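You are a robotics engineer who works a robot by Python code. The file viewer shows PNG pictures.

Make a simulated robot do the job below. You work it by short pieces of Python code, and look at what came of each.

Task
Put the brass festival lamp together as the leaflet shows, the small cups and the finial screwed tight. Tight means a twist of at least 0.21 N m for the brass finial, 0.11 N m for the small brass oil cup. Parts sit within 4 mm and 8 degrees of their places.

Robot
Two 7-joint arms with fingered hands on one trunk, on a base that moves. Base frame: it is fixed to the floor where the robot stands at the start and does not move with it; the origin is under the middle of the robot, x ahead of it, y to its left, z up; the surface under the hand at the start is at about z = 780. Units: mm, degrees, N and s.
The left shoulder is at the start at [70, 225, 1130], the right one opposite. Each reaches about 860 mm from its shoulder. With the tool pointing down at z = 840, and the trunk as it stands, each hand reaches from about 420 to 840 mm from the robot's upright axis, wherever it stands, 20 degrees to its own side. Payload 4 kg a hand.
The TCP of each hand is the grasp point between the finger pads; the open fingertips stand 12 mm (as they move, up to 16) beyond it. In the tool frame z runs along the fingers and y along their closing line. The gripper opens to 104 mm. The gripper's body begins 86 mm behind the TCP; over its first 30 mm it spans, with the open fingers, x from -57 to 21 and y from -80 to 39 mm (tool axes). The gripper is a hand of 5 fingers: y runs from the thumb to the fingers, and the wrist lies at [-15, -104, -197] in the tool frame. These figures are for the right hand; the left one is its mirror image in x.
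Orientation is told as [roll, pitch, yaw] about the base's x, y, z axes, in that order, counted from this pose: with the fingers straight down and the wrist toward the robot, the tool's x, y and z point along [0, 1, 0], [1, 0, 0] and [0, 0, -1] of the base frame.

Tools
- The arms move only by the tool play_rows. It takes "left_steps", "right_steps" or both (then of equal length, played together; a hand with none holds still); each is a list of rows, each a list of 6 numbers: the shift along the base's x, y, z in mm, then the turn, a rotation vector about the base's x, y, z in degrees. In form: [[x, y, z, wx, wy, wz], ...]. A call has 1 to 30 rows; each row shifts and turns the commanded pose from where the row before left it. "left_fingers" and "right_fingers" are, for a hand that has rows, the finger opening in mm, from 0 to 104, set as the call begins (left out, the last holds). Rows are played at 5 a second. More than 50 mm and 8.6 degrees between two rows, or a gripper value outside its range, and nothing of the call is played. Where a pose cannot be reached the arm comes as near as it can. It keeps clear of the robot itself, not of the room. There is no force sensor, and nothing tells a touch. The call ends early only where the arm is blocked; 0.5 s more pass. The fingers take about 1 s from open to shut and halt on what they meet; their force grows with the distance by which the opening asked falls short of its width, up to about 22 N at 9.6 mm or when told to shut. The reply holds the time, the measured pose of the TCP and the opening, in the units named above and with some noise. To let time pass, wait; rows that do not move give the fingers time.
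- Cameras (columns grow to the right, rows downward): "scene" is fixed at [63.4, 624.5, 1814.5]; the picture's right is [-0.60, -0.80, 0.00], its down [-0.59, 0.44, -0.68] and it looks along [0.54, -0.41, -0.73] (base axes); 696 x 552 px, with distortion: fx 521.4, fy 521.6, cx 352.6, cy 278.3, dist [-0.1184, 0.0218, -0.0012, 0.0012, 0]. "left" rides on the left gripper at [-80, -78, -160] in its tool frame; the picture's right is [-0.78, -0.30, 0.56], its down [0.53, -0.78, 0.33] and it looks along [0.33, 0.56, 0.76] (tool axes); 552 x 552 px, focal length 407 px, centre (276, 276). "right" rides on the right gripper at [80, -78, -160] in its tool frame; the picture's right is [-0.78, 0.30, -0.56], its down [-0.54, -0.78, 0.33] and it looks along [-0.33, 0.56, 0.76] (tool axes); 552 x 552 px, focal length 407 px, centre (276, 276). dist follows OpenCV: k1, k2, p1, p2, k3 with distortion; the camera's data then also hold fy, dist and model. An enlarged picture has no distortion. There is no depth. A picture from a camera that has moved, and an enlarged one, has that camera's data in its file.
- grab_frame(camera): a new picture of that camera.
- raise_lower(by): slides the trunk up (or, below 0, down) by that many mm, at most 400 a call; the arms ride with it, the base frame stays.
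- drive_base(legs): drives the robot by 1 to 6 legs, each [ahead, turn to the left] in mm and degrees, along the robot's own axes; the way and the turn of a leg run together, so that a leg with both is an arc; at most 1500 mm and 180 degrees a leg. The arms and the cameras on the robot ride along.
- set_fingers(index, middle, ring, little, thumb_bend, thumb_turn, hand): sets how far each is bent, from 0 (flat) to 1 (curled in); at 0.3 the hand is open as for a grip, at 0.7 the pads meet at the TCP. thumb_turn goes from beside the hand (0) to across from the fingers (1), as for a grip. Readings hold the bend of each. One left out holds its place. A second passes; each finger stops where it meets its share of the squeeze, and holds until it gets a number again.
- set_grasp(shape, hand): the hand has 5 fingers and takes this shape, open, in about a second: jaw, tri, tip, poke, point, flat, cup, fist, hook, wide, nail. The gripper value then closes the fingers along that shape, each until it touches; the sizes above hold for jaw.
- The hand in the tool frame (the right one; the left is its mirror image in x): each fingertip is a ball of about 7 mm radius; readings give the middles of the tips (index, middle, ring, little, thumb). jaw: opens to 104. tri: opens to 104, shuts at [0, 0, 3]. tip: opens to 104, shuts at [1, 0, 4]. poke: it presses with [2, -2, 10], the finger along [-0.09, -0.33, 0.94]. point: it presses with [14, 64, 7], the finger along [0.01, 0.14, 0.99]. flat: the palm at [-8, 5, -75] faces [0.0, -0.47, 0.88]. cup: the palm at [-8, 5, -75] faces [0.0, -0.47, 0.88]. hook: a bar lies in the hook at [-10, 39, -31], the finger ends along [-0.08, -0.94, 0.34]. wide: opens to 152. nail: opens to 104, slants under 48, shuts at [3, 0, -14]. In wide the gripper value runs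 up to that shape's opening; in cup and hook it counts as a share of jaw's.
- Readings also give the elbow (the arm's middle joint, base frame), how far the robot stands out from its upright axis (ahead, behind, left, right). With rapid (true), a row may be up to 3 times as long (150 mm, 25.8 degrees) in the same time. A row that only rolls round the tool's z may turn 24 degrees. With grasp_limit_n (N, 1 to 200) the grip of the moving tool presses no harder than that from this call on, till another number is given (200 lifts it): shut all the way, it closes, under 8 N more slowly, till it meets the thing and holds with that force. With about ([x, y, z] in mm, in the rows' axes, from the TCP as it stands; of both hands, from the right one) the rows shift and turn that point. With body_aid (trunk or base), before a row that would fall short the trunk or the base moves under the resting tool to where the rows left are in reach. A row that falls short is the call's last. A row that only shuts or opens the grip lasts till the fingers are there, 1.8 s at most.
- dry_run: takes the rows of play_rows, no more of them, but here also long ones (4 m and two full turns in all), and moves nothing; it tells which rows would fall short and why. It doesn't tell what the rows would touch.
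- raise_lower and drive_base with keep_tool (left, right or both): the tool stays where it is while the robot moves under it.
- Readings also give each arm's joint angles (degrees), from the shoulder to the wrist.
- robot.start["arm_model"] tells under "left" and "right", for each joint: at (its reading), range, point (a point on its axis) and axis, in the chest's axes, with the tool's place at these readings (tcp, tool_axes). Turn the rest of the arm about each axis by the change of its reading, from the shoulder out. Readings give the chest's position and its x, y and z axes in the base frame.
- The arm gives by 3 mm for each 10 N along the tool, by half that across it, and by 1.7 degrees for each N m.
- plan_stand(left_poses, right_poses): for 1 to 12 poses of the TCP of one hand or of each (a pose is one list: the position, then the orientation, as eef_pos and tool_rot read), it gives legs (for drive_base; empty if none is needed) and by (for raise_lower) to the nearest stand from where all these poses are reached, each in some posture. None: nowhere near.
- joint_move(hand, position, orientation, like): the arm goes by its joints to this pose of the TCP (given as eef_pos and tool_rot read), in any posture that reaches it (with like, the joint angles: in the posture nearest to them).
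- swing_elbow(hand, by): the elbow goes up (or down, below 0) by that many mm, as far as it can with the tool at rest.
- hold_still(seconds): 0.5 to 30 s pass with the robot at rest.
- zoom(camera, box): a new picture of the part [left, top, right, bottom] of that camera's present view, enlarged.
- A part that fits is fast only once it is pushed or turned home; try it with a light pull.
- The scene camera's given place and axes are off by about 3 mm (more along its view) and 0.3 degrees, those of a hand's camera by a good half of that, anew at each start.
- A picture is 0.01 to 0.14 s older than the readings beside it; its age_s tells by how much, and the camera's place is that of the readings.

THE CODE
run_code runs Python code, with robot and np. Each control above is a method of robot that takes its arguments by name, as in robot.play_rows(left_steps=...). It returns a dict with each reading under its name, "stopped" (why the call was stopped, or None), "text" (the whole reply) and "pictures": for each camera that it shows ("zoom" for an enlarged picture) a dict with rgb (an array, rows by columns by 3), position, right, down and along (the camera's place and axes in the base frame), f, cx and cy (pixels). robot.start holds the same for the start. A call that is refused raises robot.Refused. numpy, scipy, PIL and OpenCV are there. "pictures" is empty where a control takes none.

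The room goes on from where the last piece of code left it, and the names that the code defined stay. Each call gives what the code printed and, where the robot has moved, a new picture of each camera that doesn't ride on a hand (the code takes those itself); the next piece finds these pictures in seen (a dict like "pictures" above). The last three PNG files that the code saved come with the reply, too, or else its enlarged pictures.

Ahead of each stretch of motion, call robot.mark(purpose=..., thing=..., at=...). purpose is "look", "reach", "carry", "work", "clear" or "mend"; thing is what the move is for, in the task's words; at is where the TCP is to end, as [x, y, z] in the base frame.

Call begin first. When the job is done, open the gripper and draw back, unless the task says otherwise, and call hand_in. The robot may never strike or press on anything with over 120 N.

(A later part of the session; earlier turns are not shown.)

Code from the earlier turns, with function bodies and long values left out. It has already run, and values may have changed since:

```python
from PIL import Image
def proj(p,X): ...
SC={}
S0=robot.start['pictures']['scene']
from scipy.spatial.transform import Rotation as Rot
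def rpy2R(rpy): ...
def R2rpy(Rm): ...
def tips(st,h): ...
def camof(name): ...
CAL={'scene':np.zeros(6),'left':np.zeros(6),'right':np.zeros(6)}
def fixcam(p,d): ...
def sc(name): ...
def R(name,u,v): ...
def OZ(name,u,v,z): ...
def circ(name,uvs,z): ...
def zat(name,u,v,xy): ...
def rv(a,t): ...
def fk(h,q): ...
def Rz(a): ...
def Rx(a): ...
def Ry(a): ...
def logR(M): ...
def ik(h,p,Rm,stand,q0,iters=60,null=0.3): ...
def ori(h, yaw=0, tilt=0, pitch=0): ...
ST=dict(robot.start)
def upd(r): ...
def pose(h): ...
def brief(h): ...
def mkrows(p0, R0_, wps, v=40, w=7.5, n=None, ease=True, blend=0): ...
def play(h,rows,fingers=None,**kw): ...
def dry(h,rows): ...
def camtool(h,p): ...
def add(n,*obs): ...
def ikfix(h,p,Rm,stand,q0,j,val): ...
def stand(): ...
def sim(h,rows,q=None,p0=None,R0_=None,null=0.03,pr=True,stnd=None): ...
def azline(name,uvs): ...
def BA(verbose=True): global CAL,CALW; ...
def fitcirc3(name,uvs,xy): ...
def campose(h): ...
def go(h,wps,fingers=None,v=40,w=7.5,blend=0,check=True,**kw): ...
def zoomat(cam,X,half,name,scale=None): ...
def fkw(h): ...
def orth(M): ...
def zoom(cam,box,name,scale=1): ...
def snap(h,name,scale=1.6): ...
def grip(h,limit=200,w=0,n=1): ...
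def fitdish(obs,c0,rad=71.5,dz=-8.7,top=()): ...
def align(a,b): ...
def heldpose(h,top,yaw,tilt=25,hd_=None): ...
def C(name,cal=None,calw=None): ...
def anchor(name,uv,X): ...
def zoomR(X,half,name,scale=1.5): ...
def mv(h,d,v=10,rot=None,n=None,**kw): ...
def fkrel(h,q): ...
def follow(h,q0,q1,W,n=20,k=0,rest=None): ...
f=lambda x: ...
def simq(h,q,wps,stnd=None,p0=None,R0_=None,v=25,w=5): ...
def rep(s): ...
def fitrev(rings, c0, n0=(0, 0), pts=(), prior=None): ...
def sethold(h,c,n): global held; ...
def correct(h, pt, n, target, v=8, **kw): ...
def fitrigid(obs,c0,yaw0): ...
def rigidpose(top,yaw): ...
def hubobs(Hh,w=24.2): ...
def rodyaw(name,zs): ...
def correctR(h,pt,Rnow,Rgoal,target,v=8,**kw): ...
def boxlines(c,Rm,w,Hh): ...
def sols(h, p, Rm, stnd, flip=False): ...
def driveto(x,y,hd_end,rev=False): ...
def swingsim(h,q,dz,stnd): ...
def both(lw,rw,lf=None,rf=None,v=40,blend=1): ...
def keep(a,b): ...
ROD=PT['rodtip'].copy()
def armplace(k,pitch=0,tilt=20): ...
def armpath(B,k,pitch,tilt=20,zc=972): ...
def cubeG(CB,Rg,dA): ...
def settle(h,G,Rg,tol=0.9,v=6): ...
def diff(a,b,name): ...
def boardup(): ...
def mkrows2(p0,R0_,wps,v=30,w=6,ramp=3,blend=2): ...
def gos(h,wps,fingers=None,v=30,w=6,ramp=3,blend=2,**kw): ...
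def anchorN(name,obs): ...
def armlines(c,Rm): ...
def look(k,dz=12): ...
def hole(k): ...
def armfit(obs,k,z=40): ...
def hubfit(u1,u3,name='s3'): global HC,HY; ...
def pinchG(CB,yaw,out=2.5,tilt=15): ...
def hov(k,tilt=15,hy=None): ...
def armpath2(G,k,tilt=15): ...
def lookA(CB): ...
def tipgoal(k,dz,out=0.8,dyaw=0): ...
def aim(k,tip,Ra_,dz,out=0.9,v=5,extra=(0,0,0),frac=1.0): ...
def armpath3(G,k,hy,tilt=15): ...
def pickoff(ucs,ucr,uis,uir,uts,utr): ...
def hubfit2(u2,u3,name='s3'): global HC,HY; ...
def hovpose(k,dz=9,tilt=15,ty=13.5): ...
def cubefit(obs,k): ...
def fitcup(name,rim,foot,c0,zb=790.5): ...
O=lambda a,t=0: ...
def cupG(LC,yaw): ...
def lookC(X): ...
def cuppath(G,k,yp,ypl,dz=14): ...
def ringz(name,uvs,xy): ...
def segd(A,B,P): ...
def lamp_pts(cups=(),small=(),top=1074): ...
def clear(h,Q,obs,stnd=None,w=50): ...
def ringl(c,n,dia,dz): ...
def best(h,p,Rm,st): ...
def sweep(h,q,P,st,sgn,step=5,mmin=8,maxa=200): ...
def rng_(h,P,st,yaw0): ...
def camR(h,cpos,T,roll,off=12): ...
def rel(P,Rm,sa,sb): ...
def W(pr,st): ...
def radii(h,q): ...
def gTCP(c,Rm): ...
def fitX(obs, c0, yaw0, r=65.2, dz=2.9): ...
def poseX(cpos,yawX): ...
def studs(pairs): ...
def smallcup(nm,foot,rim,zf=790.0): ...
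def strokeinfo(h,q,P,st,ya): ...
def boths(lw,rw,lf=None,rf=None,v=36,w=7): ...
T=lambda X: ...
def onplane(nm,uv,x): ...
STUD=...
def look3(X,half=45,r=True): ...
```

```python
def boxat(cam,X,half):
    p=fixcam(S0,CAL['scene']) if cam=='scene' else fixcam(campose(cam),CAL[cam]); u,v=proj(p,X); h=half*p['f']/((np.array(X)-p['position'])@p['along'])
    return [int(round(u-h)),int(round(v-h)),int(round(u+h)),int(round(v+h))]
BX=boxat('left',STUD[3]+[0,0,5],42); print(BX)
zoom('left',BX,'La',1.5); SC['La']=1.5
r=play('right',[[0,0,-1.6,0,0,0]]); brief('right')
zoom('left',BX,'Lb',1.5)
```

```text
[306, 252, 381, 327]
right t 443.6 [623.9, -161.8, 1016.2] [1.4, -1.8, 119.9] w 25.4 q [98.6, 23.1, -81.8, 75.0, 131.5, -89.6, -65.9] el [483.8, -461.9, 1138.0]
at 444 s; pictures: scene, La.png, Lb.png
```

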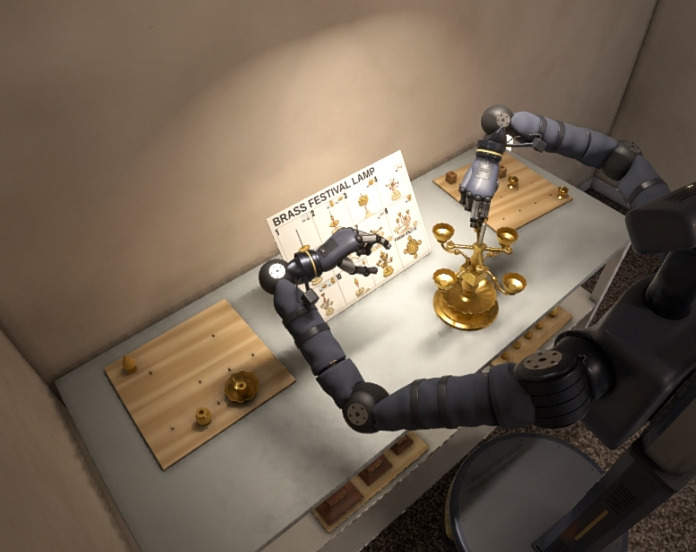

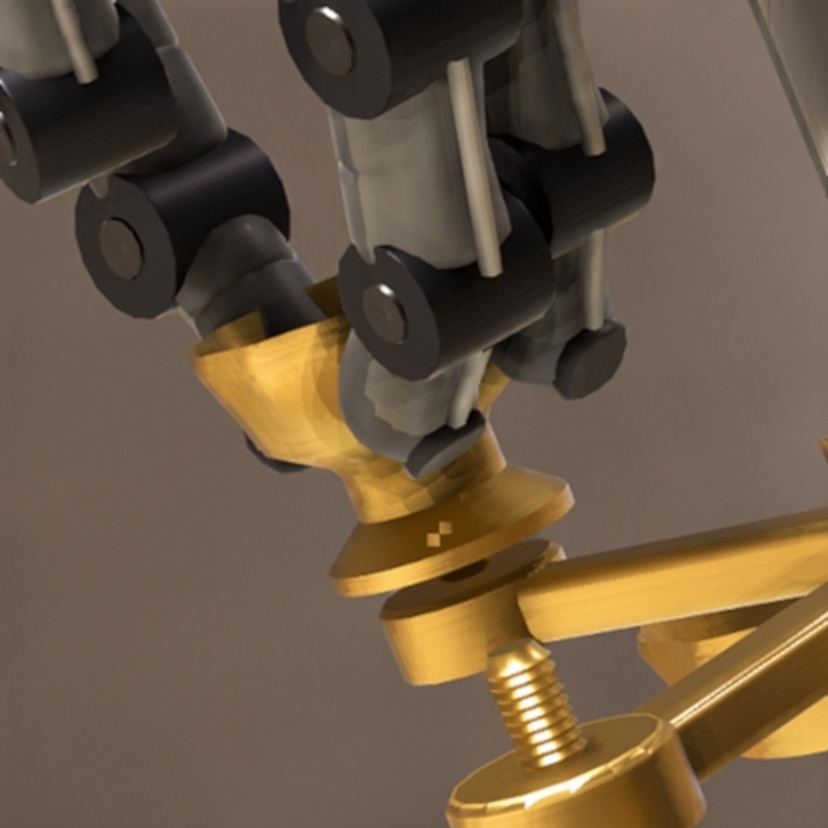

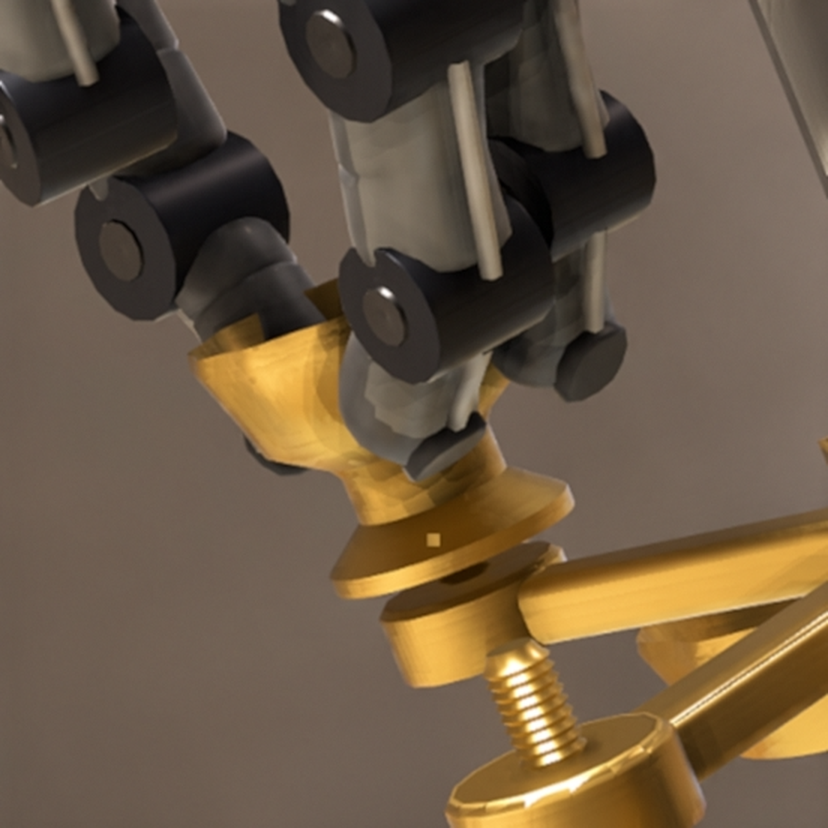

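```python
robot.mark(purpose='work',thing='small brass oil cup',at=[624.,-162.,1015.])
def turn(h,ang,dz=0,step=8.5,dxy=(0,0),**kw):
    n=int(np.ceil(abs(ang)/step))+1; wts=np.ones(n); wts[0]=wts[-1]=0.5; wts/=wts.sum()
    rows=[[float(dxy[0]*f),float(dxy[1]*f),float(dz*f),0,0,float(ang*f)] for f in wts]
    if step>8.6: kw['rapid']=True
    d=robot.dry_run(**{h+'_steps':rows})['text'].split('\n')[0]
    if 'every row' not in d: print('NOT MOVED',d); return None
    r=play(h,rows,**kw); brief(h); return r
turn('right',-100,dz=0.3); print(ST['right_fingertips'])
zoom('left',BX,'Lb',1.5); zoomat('scene',np.r_[ROD[:2],1000],95,'s5',1.5)
```

```text
right t 446.6 [624.0, -163.2, 1015.3] [1.6, -2.0, 19.8] w 25.4 q [125.5, 31.9, -107.5, 114.6, 83.7, -58.3, 65.2] el [413.2, -503.2, 1250.2]
[[9.1, 19.2, 3.9], [-8.8, 18.6, 2.5], [-25.3, -4.9, -64.6], [-37.6, -4.7, -69.0], [1.2, -20.3, 3.1]]
at 447 s; pictures: scene, Lb.png, s5.png
```

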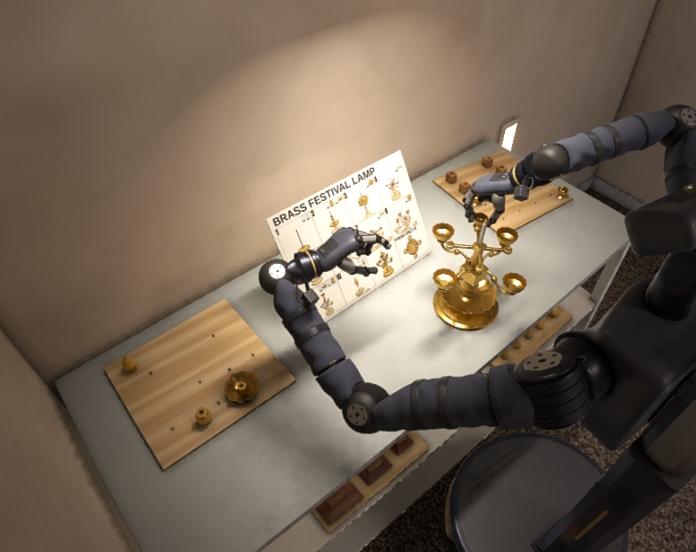

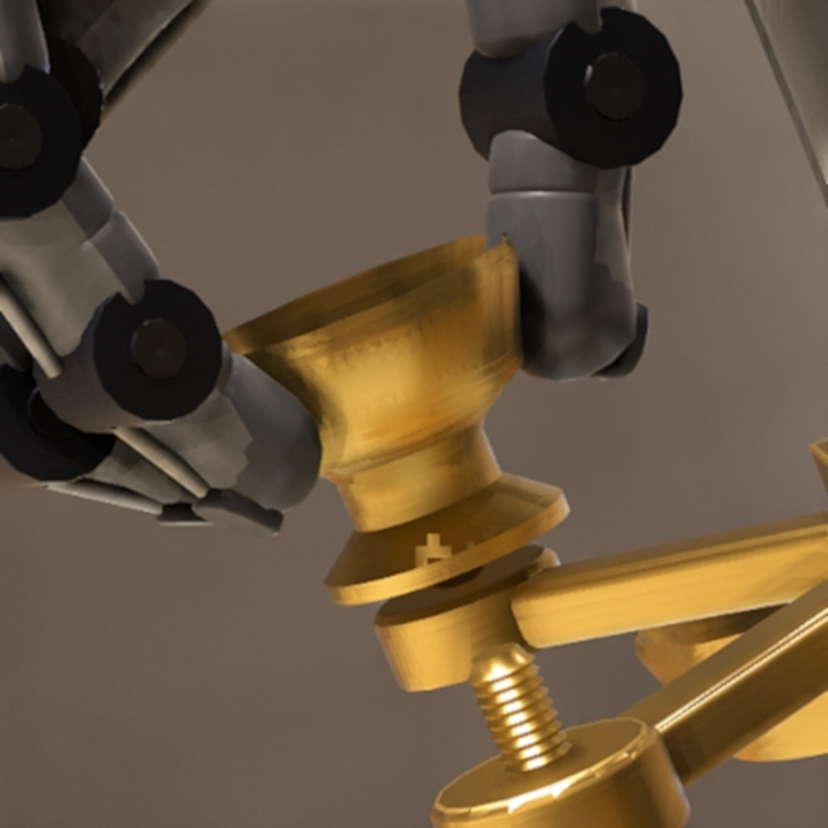

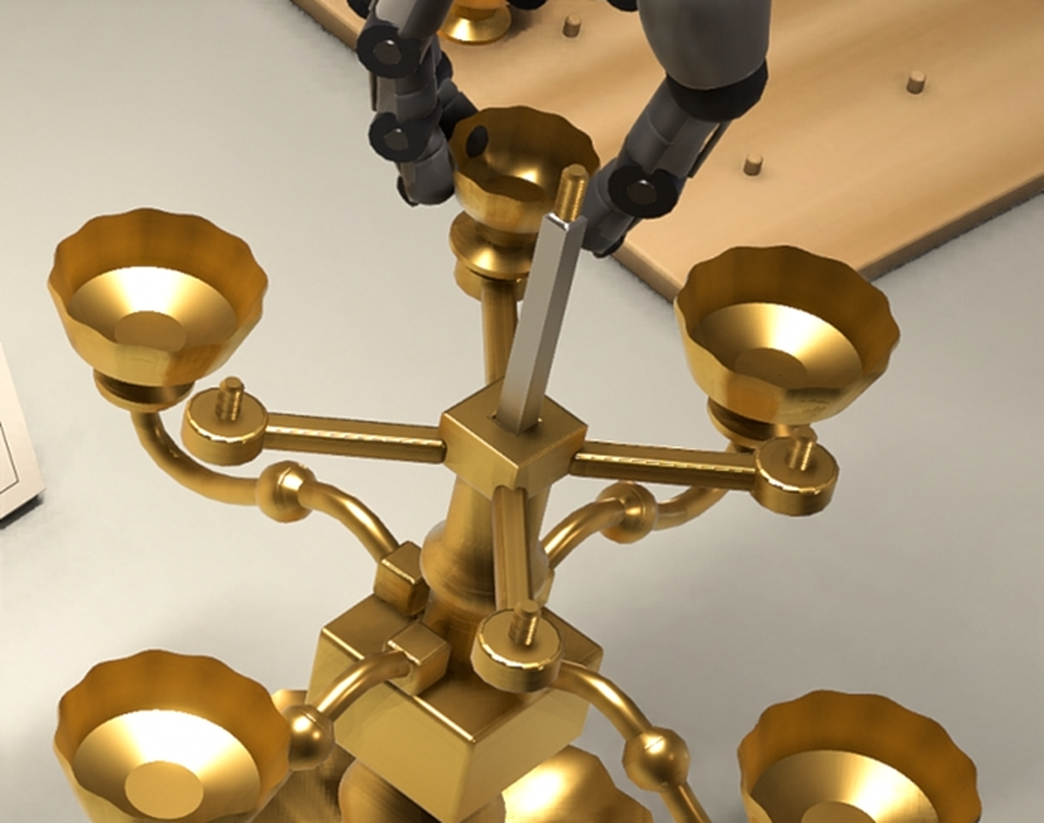

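```python
print(ST["right joints allow a turn about the tool's z of"], strokeinfo('right',ST['right_joint angles'],None,stand(),20)[:2])
turn('right',-100,dz=0.0,step=12); print(ST['right_fingertips'],ST["right joints allow a turn about the tool's z of"])
zoom('left',BX,'Lb',1.5); zoomat('scene',np.r_[ROD[:2],1000],95,'s5',1.5)
```

```text
[150.0, -200.0] (140, -80)
right t 449.2 [622.1, -163.0, 1014.3] [1.6, -2.0, -80.0] w 26.5 q [128.4, -1.0, -115.4, 84.6, 110.4, -105.5, 147.1] el [446.3, -325.1, 1281.8]
[[7.7, 18.5, 3.1], [-8.8, 18.6, 2.5], [-25.3, -4.9, -64.6], [-37.6, -4.7, -69.0], [0.8, -20.0, 2.3]] [50.0, -290.0]
at 449 s; pictures: scene, Lb.png, s5.png
```

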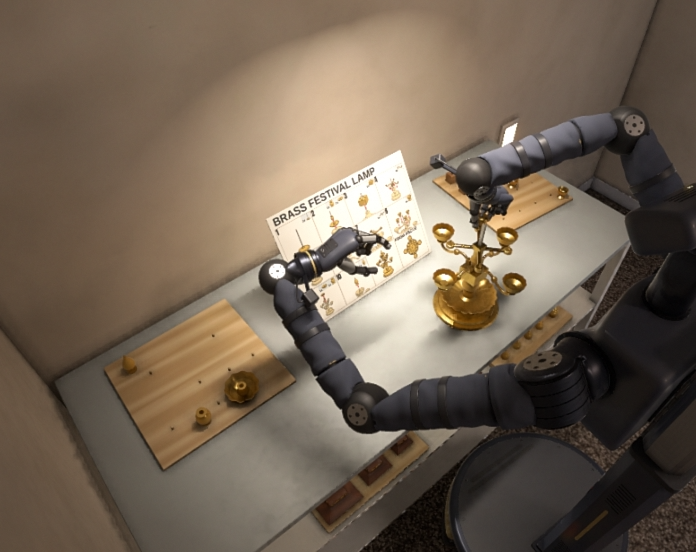

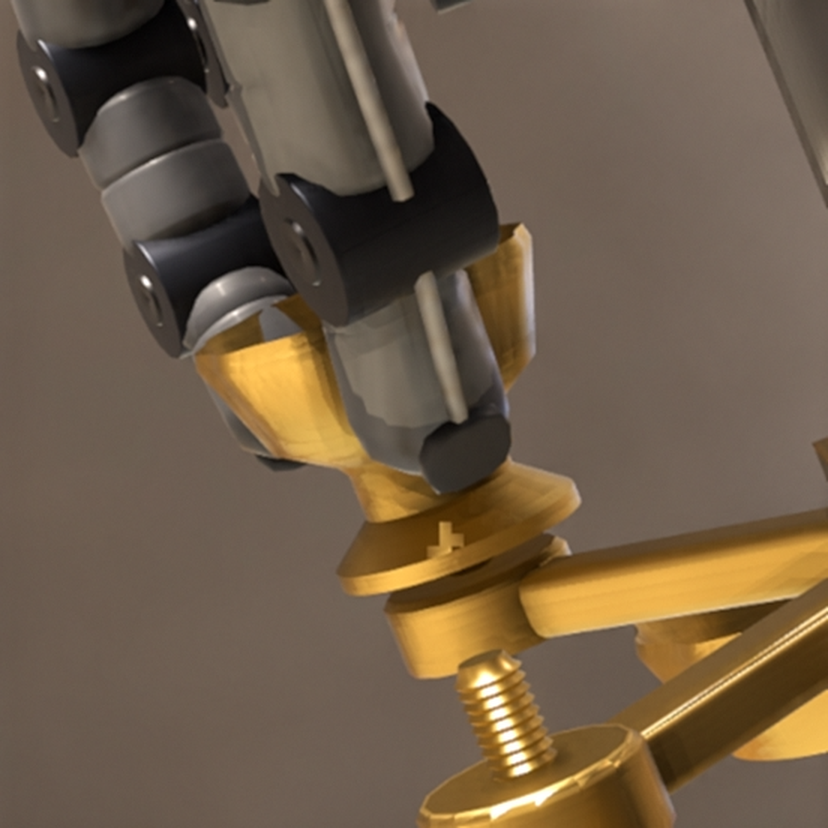

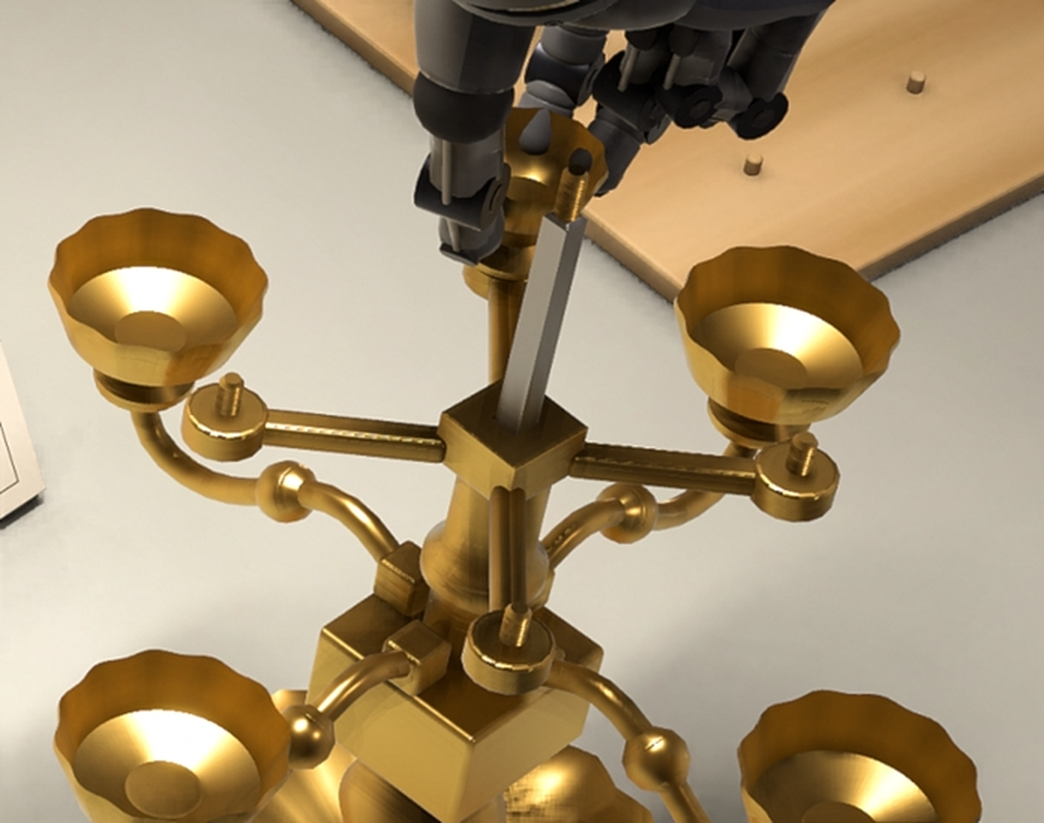

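```python
def yawof(h): 
    return ST[h+'_tool_rot'][2]
def back(h,y0,y1,d=(0,0,0),step=20,opening=44,level=True,pitch=0):
    P,Rm=pose(h); n=int(np.ceil(abs(y1-y0)/step))+1; wts=np.ones(n); wts[0]=wts[-1]=0.5; wts/=wts.sum(); s_=np.r_[0,np.cumsum(wts)]
    e=logR(ori(h,y0,0,pitch).T@Rm) if level else np.zeros(3)
    Rs=[ori(h,y0+(y1-y0)*f,0,pitch)@Rot.from_rotvec(e*max(0,1-2*f)).as_matrix() for f in s_]
    rows=[[float(x) for x in np.r_[np.array(d)*wts[i],np.degrees(logR(Rs[i+1]@Rs[i].T))]] for i in range(n)]
    dd=robot.dry_run(**{h+'_steps':rows})['text'].split('\n')[0]
    if 'every row' not in dd: print('NOT MOVED',dd); return None
    play(h,[[0]*6],fingers=opening)
    r=play(h,rows,rapid=True); brief(h); return r
back('right',-80,121,d=(0,0,0.6),step=18)
zoom('left',BX,'Lb',1.5); zoomat('scene',np.r_[ROD[:2],1000],95,'s5',1.5); zoomat('right',STUD[3]+[0,0,15],45,'Rb',1.4)
```

```text
right t 453.9 [623.5, -162.0, 1014.8] [-0.2, -0.3, 121.1] w 43.7 q [100.1, 23.3, -83.3, 76.2, 131.4, -88.5, -67.3] el [480.9, -467.2, 1141.6]
at 454 s; pictures: scene, Lb.png, s5.png, Rb.png
```

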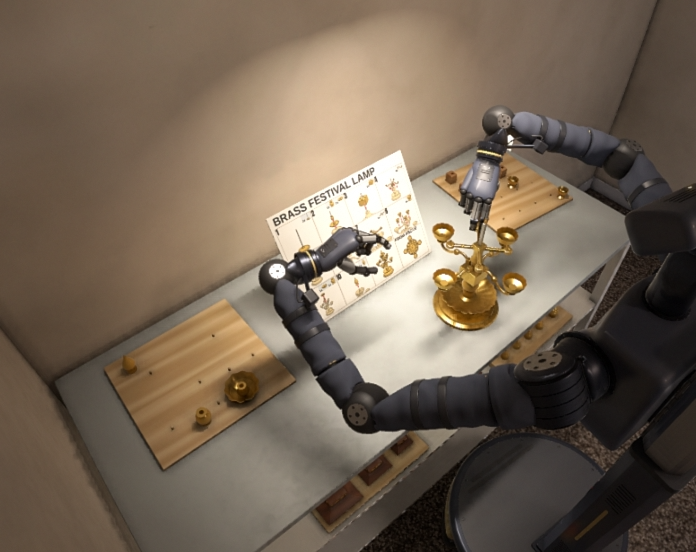

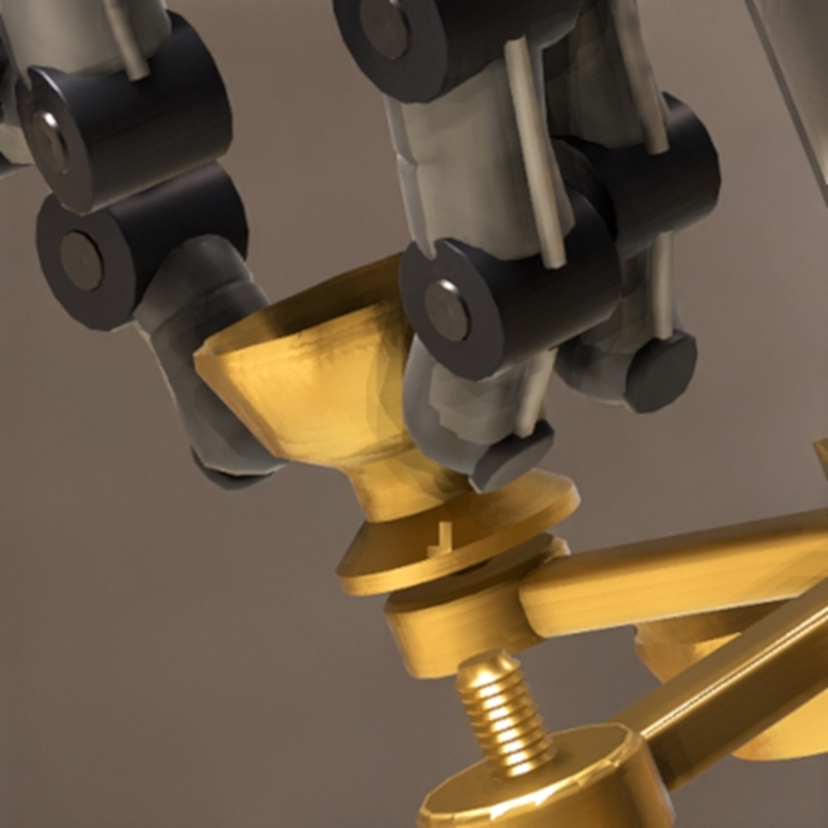

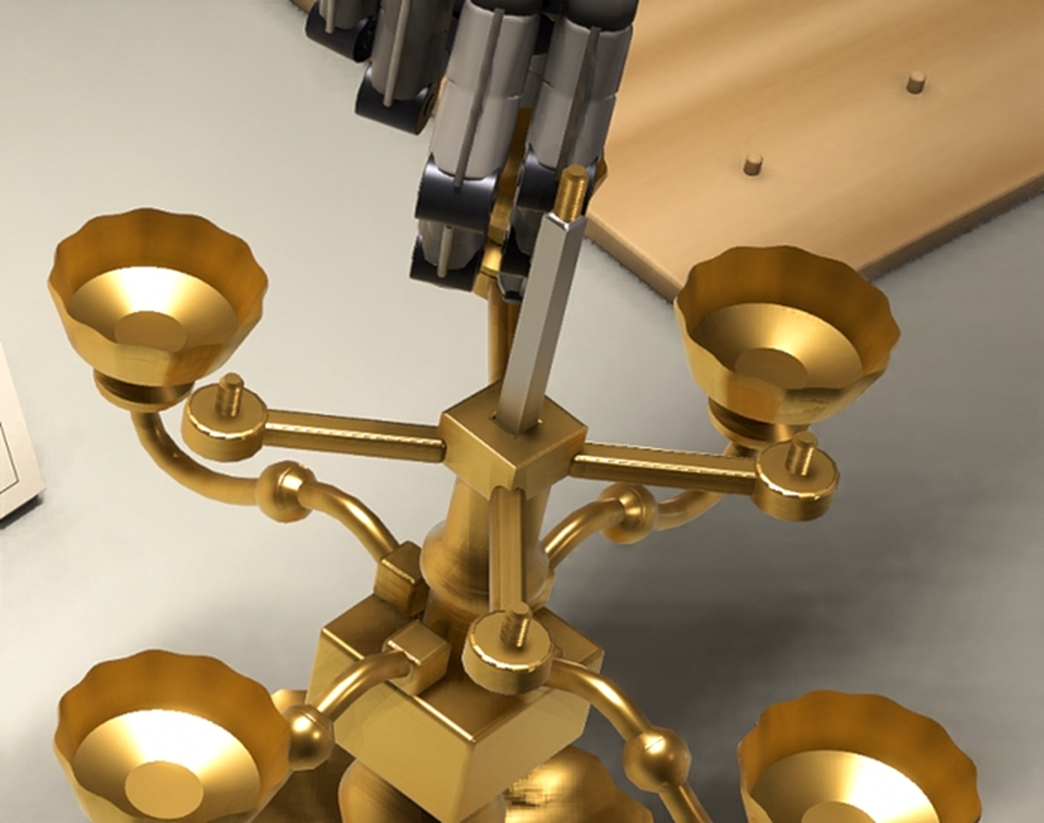

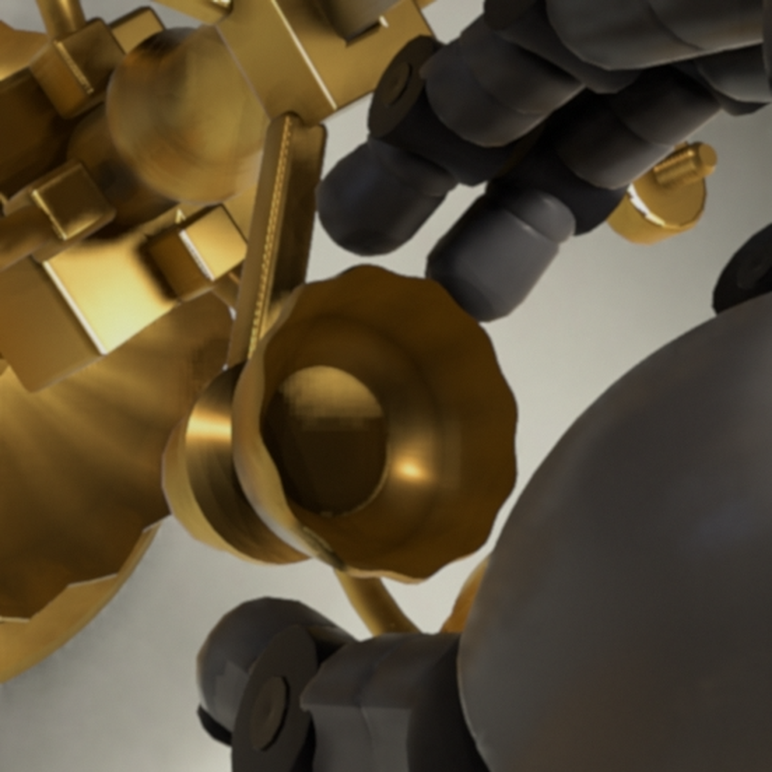

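```python
def mont(ims,name,size=520):
    W_=Image.new('RGB',(size*min(len(ims),3),size*((len(ims)+2)//3)))
    for i,a in enumerate(ims): W_.paste(Image.fromarray(a).resize((size,size),Image.LANCZOS),(size*(i%3),size*(i//3)))
    W_.save(name+'.png')
BG=boxat('left',STUD[3]+[0,0,-3],24)
def gapim(box=None): return robot.zoom(camera='left',box=box or BG)['pictures']['zoom']['rgb']
def stroke(h,ang,dz=-0.6,limit=9,step=15,**kw):
    play(h,[[0]*6],fingers=0,grasp_limit_n=limit); w0=ST[h+'_width']
    if not (kw.pop('wmin',20)<w0<kw.pop('wmax',32)): print('odd width',w0); return None
    return turn(h,ang,dz=dz,step=step,**kw)
ims=[gapim()]
for i in range(3):
    r=stroke('right',-215)
    if r is None or r['stopped']: break
    ims.append(gapim())
    if i<2:
        r=back('right',yawof('right'),121,step=20)
        if r is None or r['stopped']: break
mont(ims,'gap'); zoomat('scene',np.r_[ROD[:2],1000],95,'s5',1.2)
```

```text
right t 459.1 [624.8, -162.6, 1013.1] [0.1, -0.2, -94.0] w 20.4 q [123.7, -1.6, -113.0, 76.7, 114.4, -112.4, 155.7] el [464.4, -322.0, 1260.3]
right t 463.5 [622.7, -161.3, 1014.0] [-0.3, -0.1, 121.3] w 43.2 q [98.6, 23.2, -81.3, 76.6, 129.7, -89.3, -66.7] el [484.6, -462.8, 1135.6]
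right t 468.5 [624.8, -164.4, 1014.4] [-0.1, 0.1, -94.3] w 21.3 q [123.7, -1.5, -112.9, 76.4, 114.6, -112.6, 155.8] el [466.0, -322.0, 1263.0]
right t 472.9 [623.8, -161.5, 1014.3] [-0.2, -0.2, 121.7] w 44.0 q [99.1, 23.0, -81.7, 76.0, 130.3, -89.6, -67.1] el [483.6, -463.1, 1135.0]
right t 478.1 [623.8, -161.1, 1013.9] [0.0, 0.1, -93.5] w 24.5 q [123.7, -1.7, -112.8, 76.9, 114.3, -112.4, 155.6] el [463.5, -323.6, 1262.7]
at 478 s; pictures: scene, gap.png, s5.png
```

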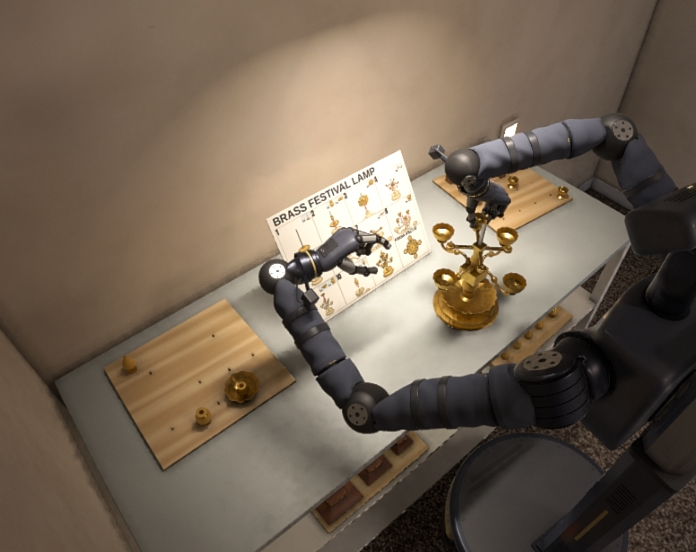

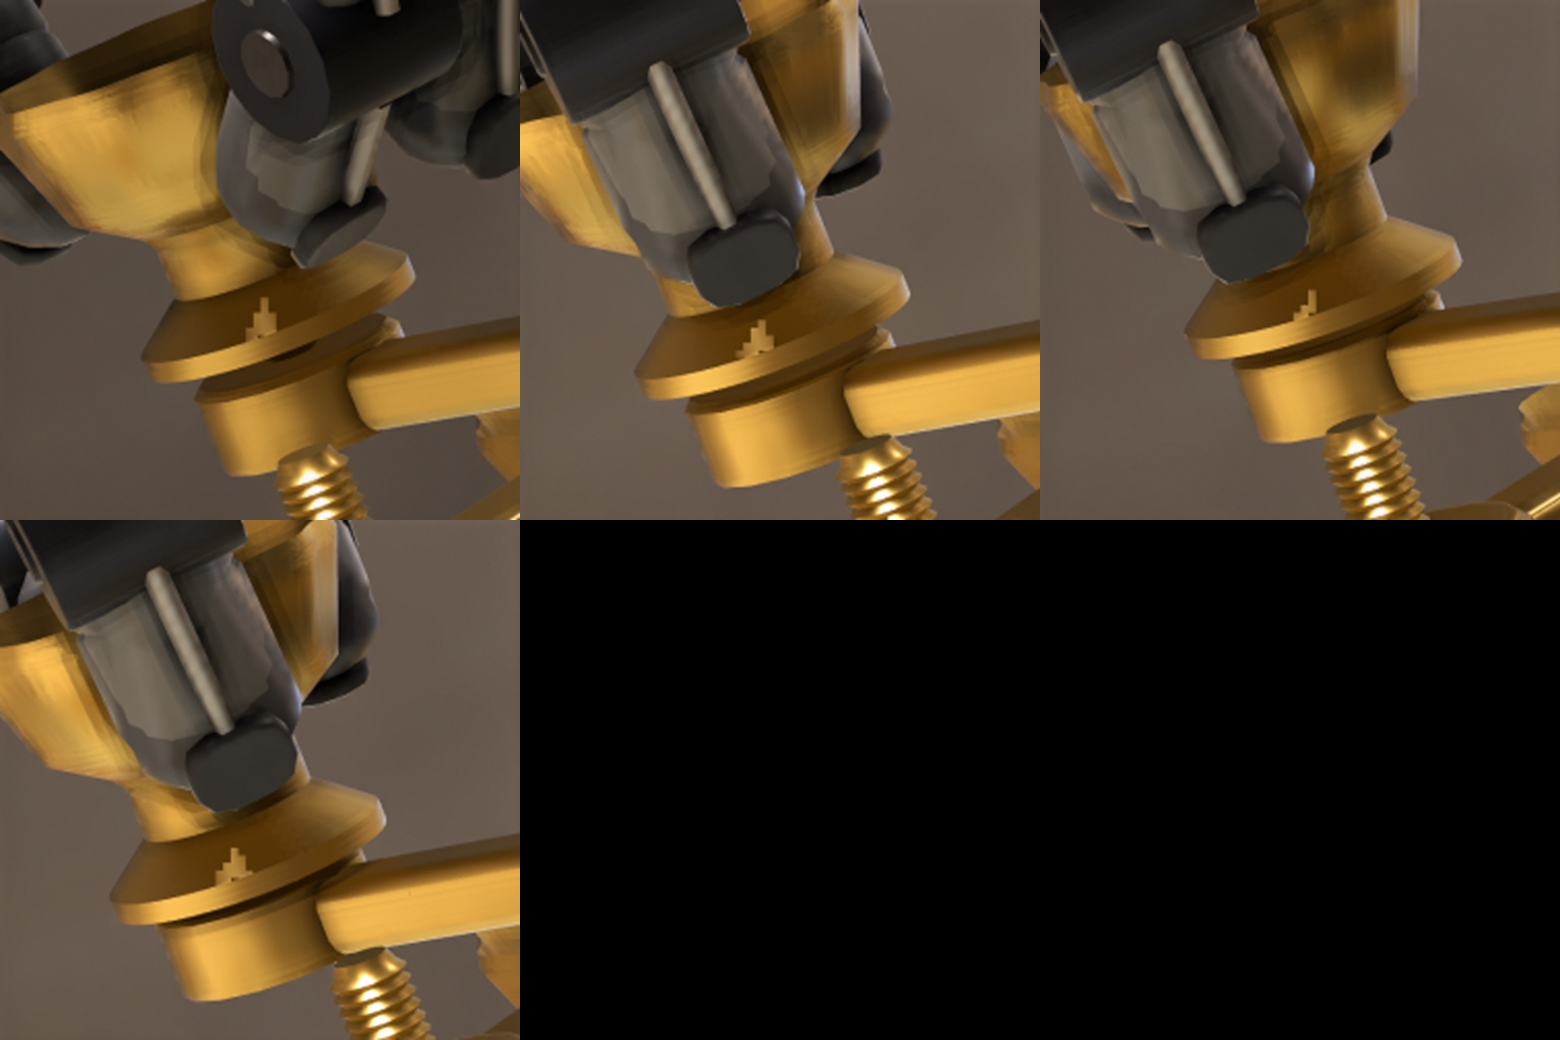

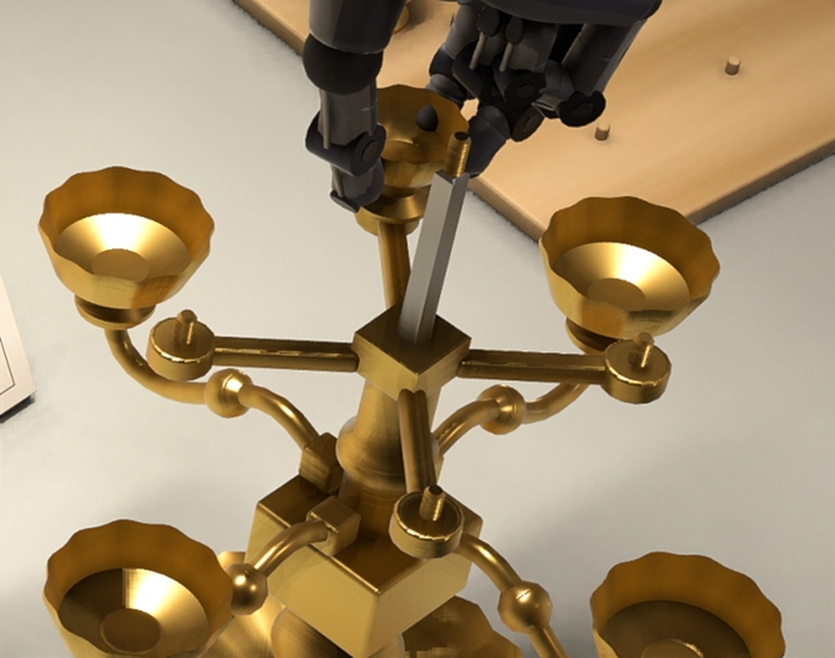

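```python
print(ST['right_fingertips'])
zoom('left',BG,'La',1.7); zoomat('right',STUD[3]+[0,0,15],45,'Rb',1.4)
```

```text
[[9.2, 17.8, 4.6], [-8.7, 15.1, 4.2], [-25.2, -4.5, -65.3], [-37.3, -5.7, -70.7], [-0.3, -23.0, 3.6]]
at 478 s; pictures: La.png, Rb.png
```

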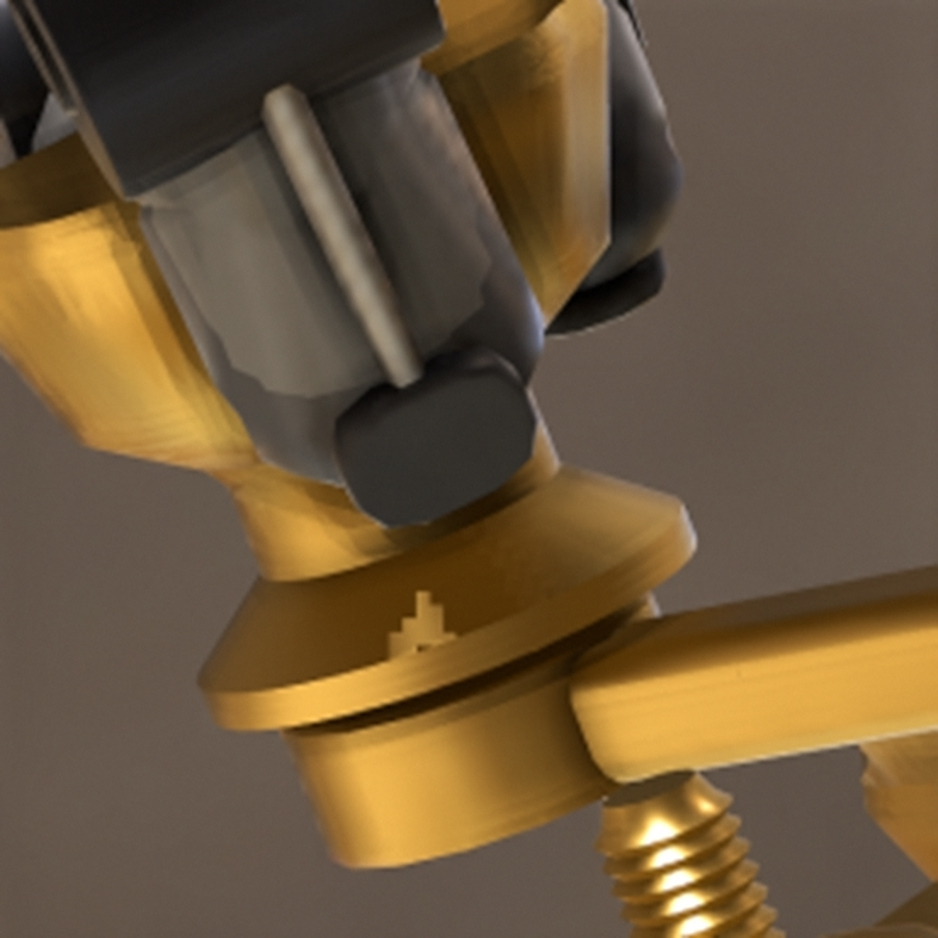

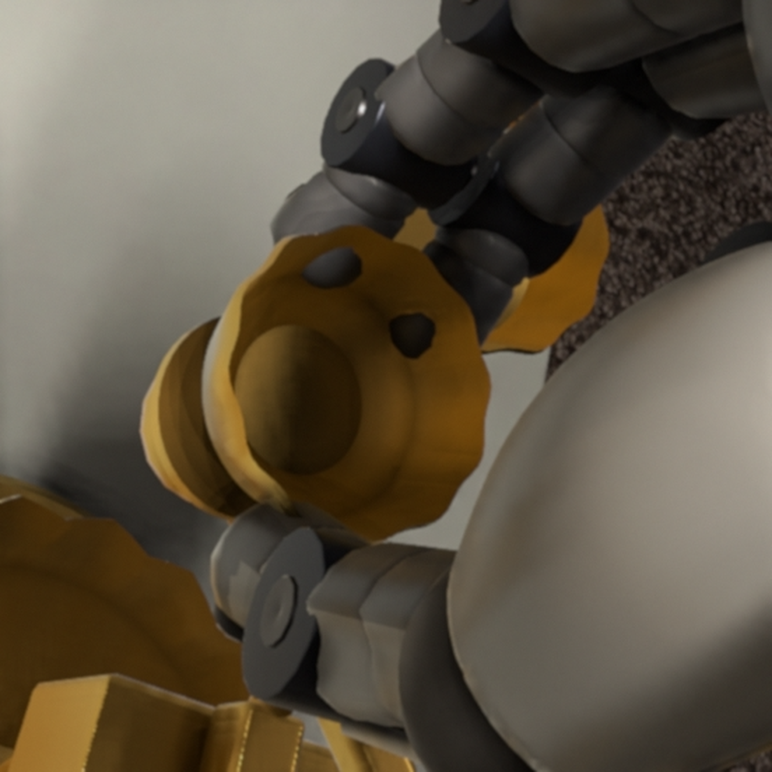

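```python
r=back('right',yawof('right'),121,d=(0,0,0.5),step=18)
zoom('left',BG,'La',1.2)
r=stroke('right',-205,limit=11,step=10.5,dz=-0.6); print(ST['right_fingertips'])
zoom('left',BG,'Lb',1.7); zoomat('scene',np.r_[ROD[:2],1000],95,'s5',1.2)
```

```text
right t 482.8 [623.6, -163.5, 1014.4] [0.0, -0.2, 121.1] w 44.2 q [99.6, 23.1, -82.2, 75.9, 130.7, -89.5, -66.9] el [483.8, -464.5, 1136.9]
right t 488.9 [625.0, -163.6, 1014.1] [0.1, -0.1, -84.3] w 24.0 q [126.7, -0.6, -114.6, 81.6, 112.4, -107.6, 148.4] el [455.7, -330.1, 1276.9]
[[9.6, 17.6, 3.7], [-9.5, 19.8, 3.6], [-24.8, -4.0, -66.2], [-36.3, -4.9, -70.7], [0.7, -19.8, 2.7]]
at 489 s; pictures: scene, La.png, Lb.png, s5.png
```

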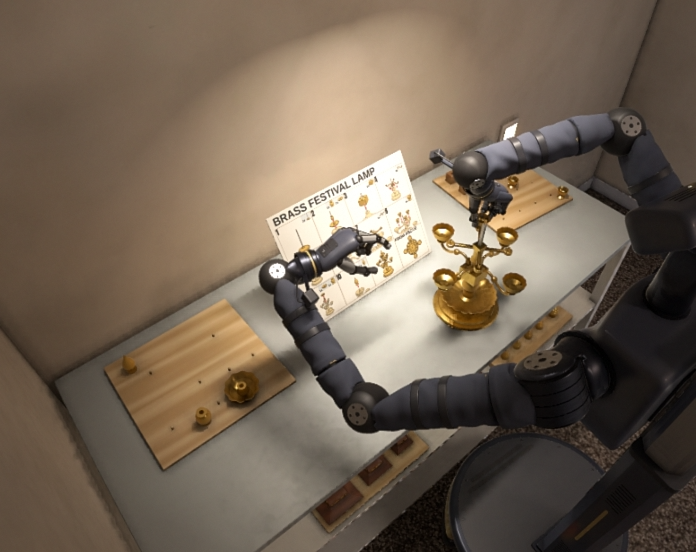

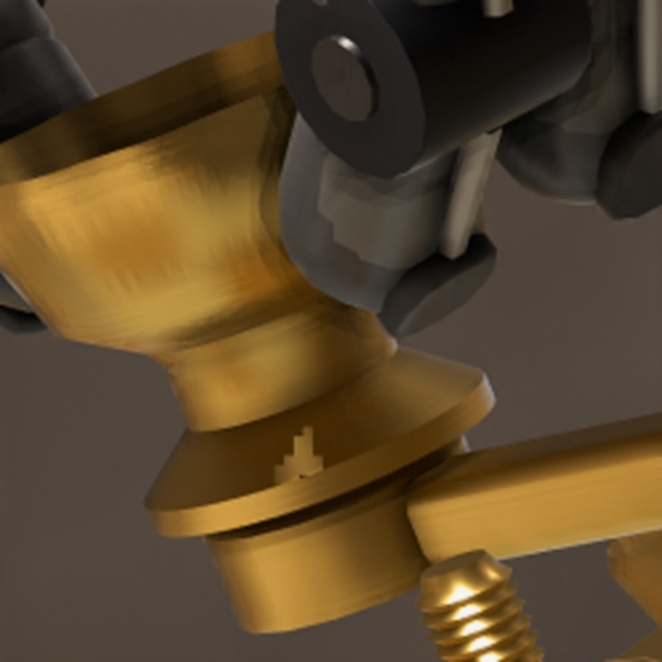

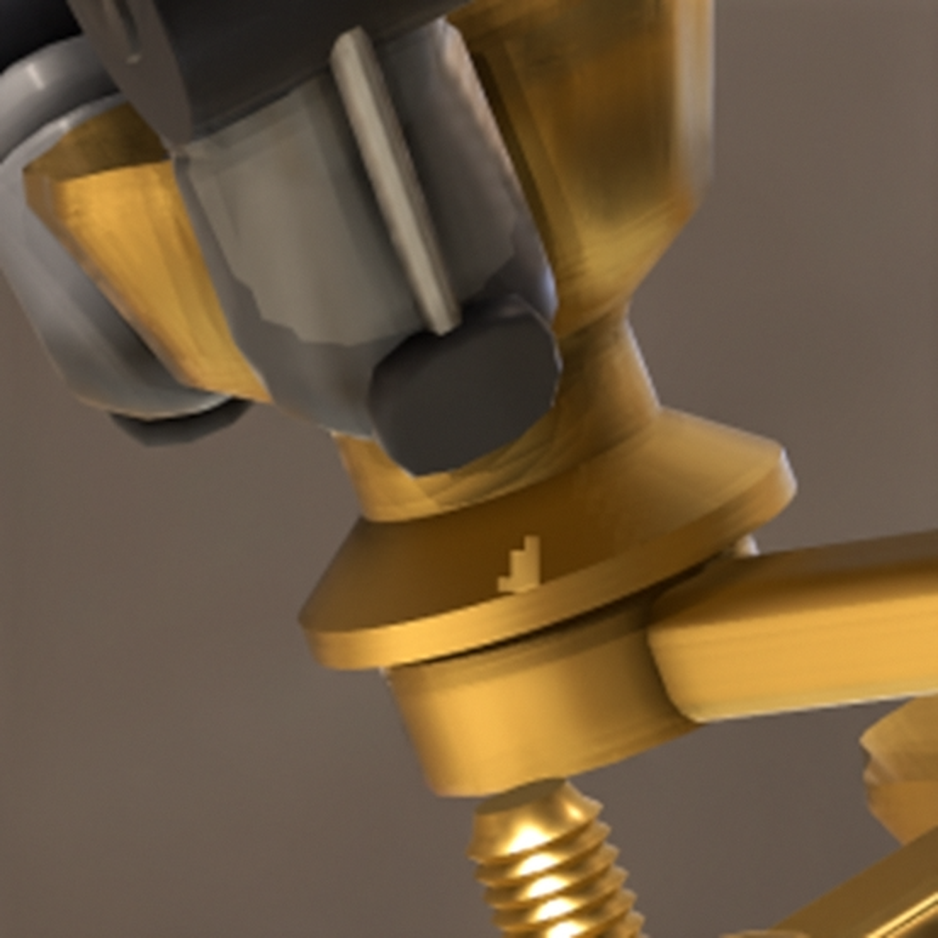

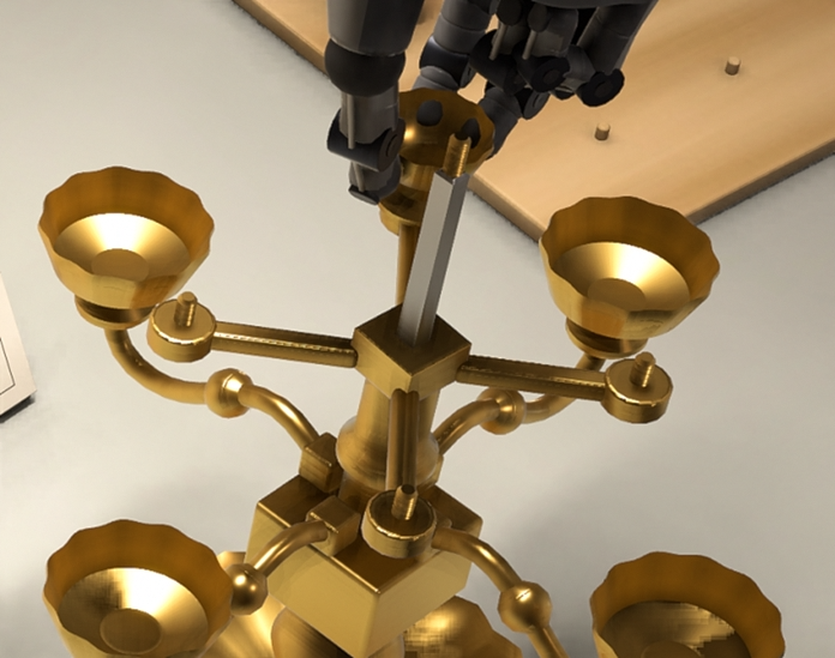

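```python
r=back('right',yawof('right'),121,d=(0,0,0.3),step=18)
zoomat('right',STUD[3]+[0,0,15],45,'Rb',1.3)
r=stroke('right',-205,limit=12,step=10.5,dz=-0.6); print(ST['right_fingertips'])
zoom('left',BG,'Lb',1.7); zoomat('scene',np.r_[ROD[:2],1000],95,'s5',1.2)
```

```text
right t 493.5 [622.8, -161.9, 1015.5] [-0.4, -0.2, 121.7] w 44.0 q [99.2, 23.2, -81.8, 76.2, 130.4, -89.5, -67.3] el [485.1, -465.3, 1138.8]
right t 499.7 [621.8, -164.9, 1011.1] [0.1, 0.1, -83.5] w 0.4 q [127.6, -0.6, -115.8, 82.7, 112.9, -105.9, 147.8] el [454.6, -328.1, 1277.2]
[[7.7, 3.1, 3.0], [-7.5, 4.3, 4.5], [-24.9, -3.5, -65.8], [-37.0, -6.2, -70.7], [-5.0, -5.9, -0.1]]
at 500 s; pictures: scene, Rb.png, Lb.png, s5.png
```

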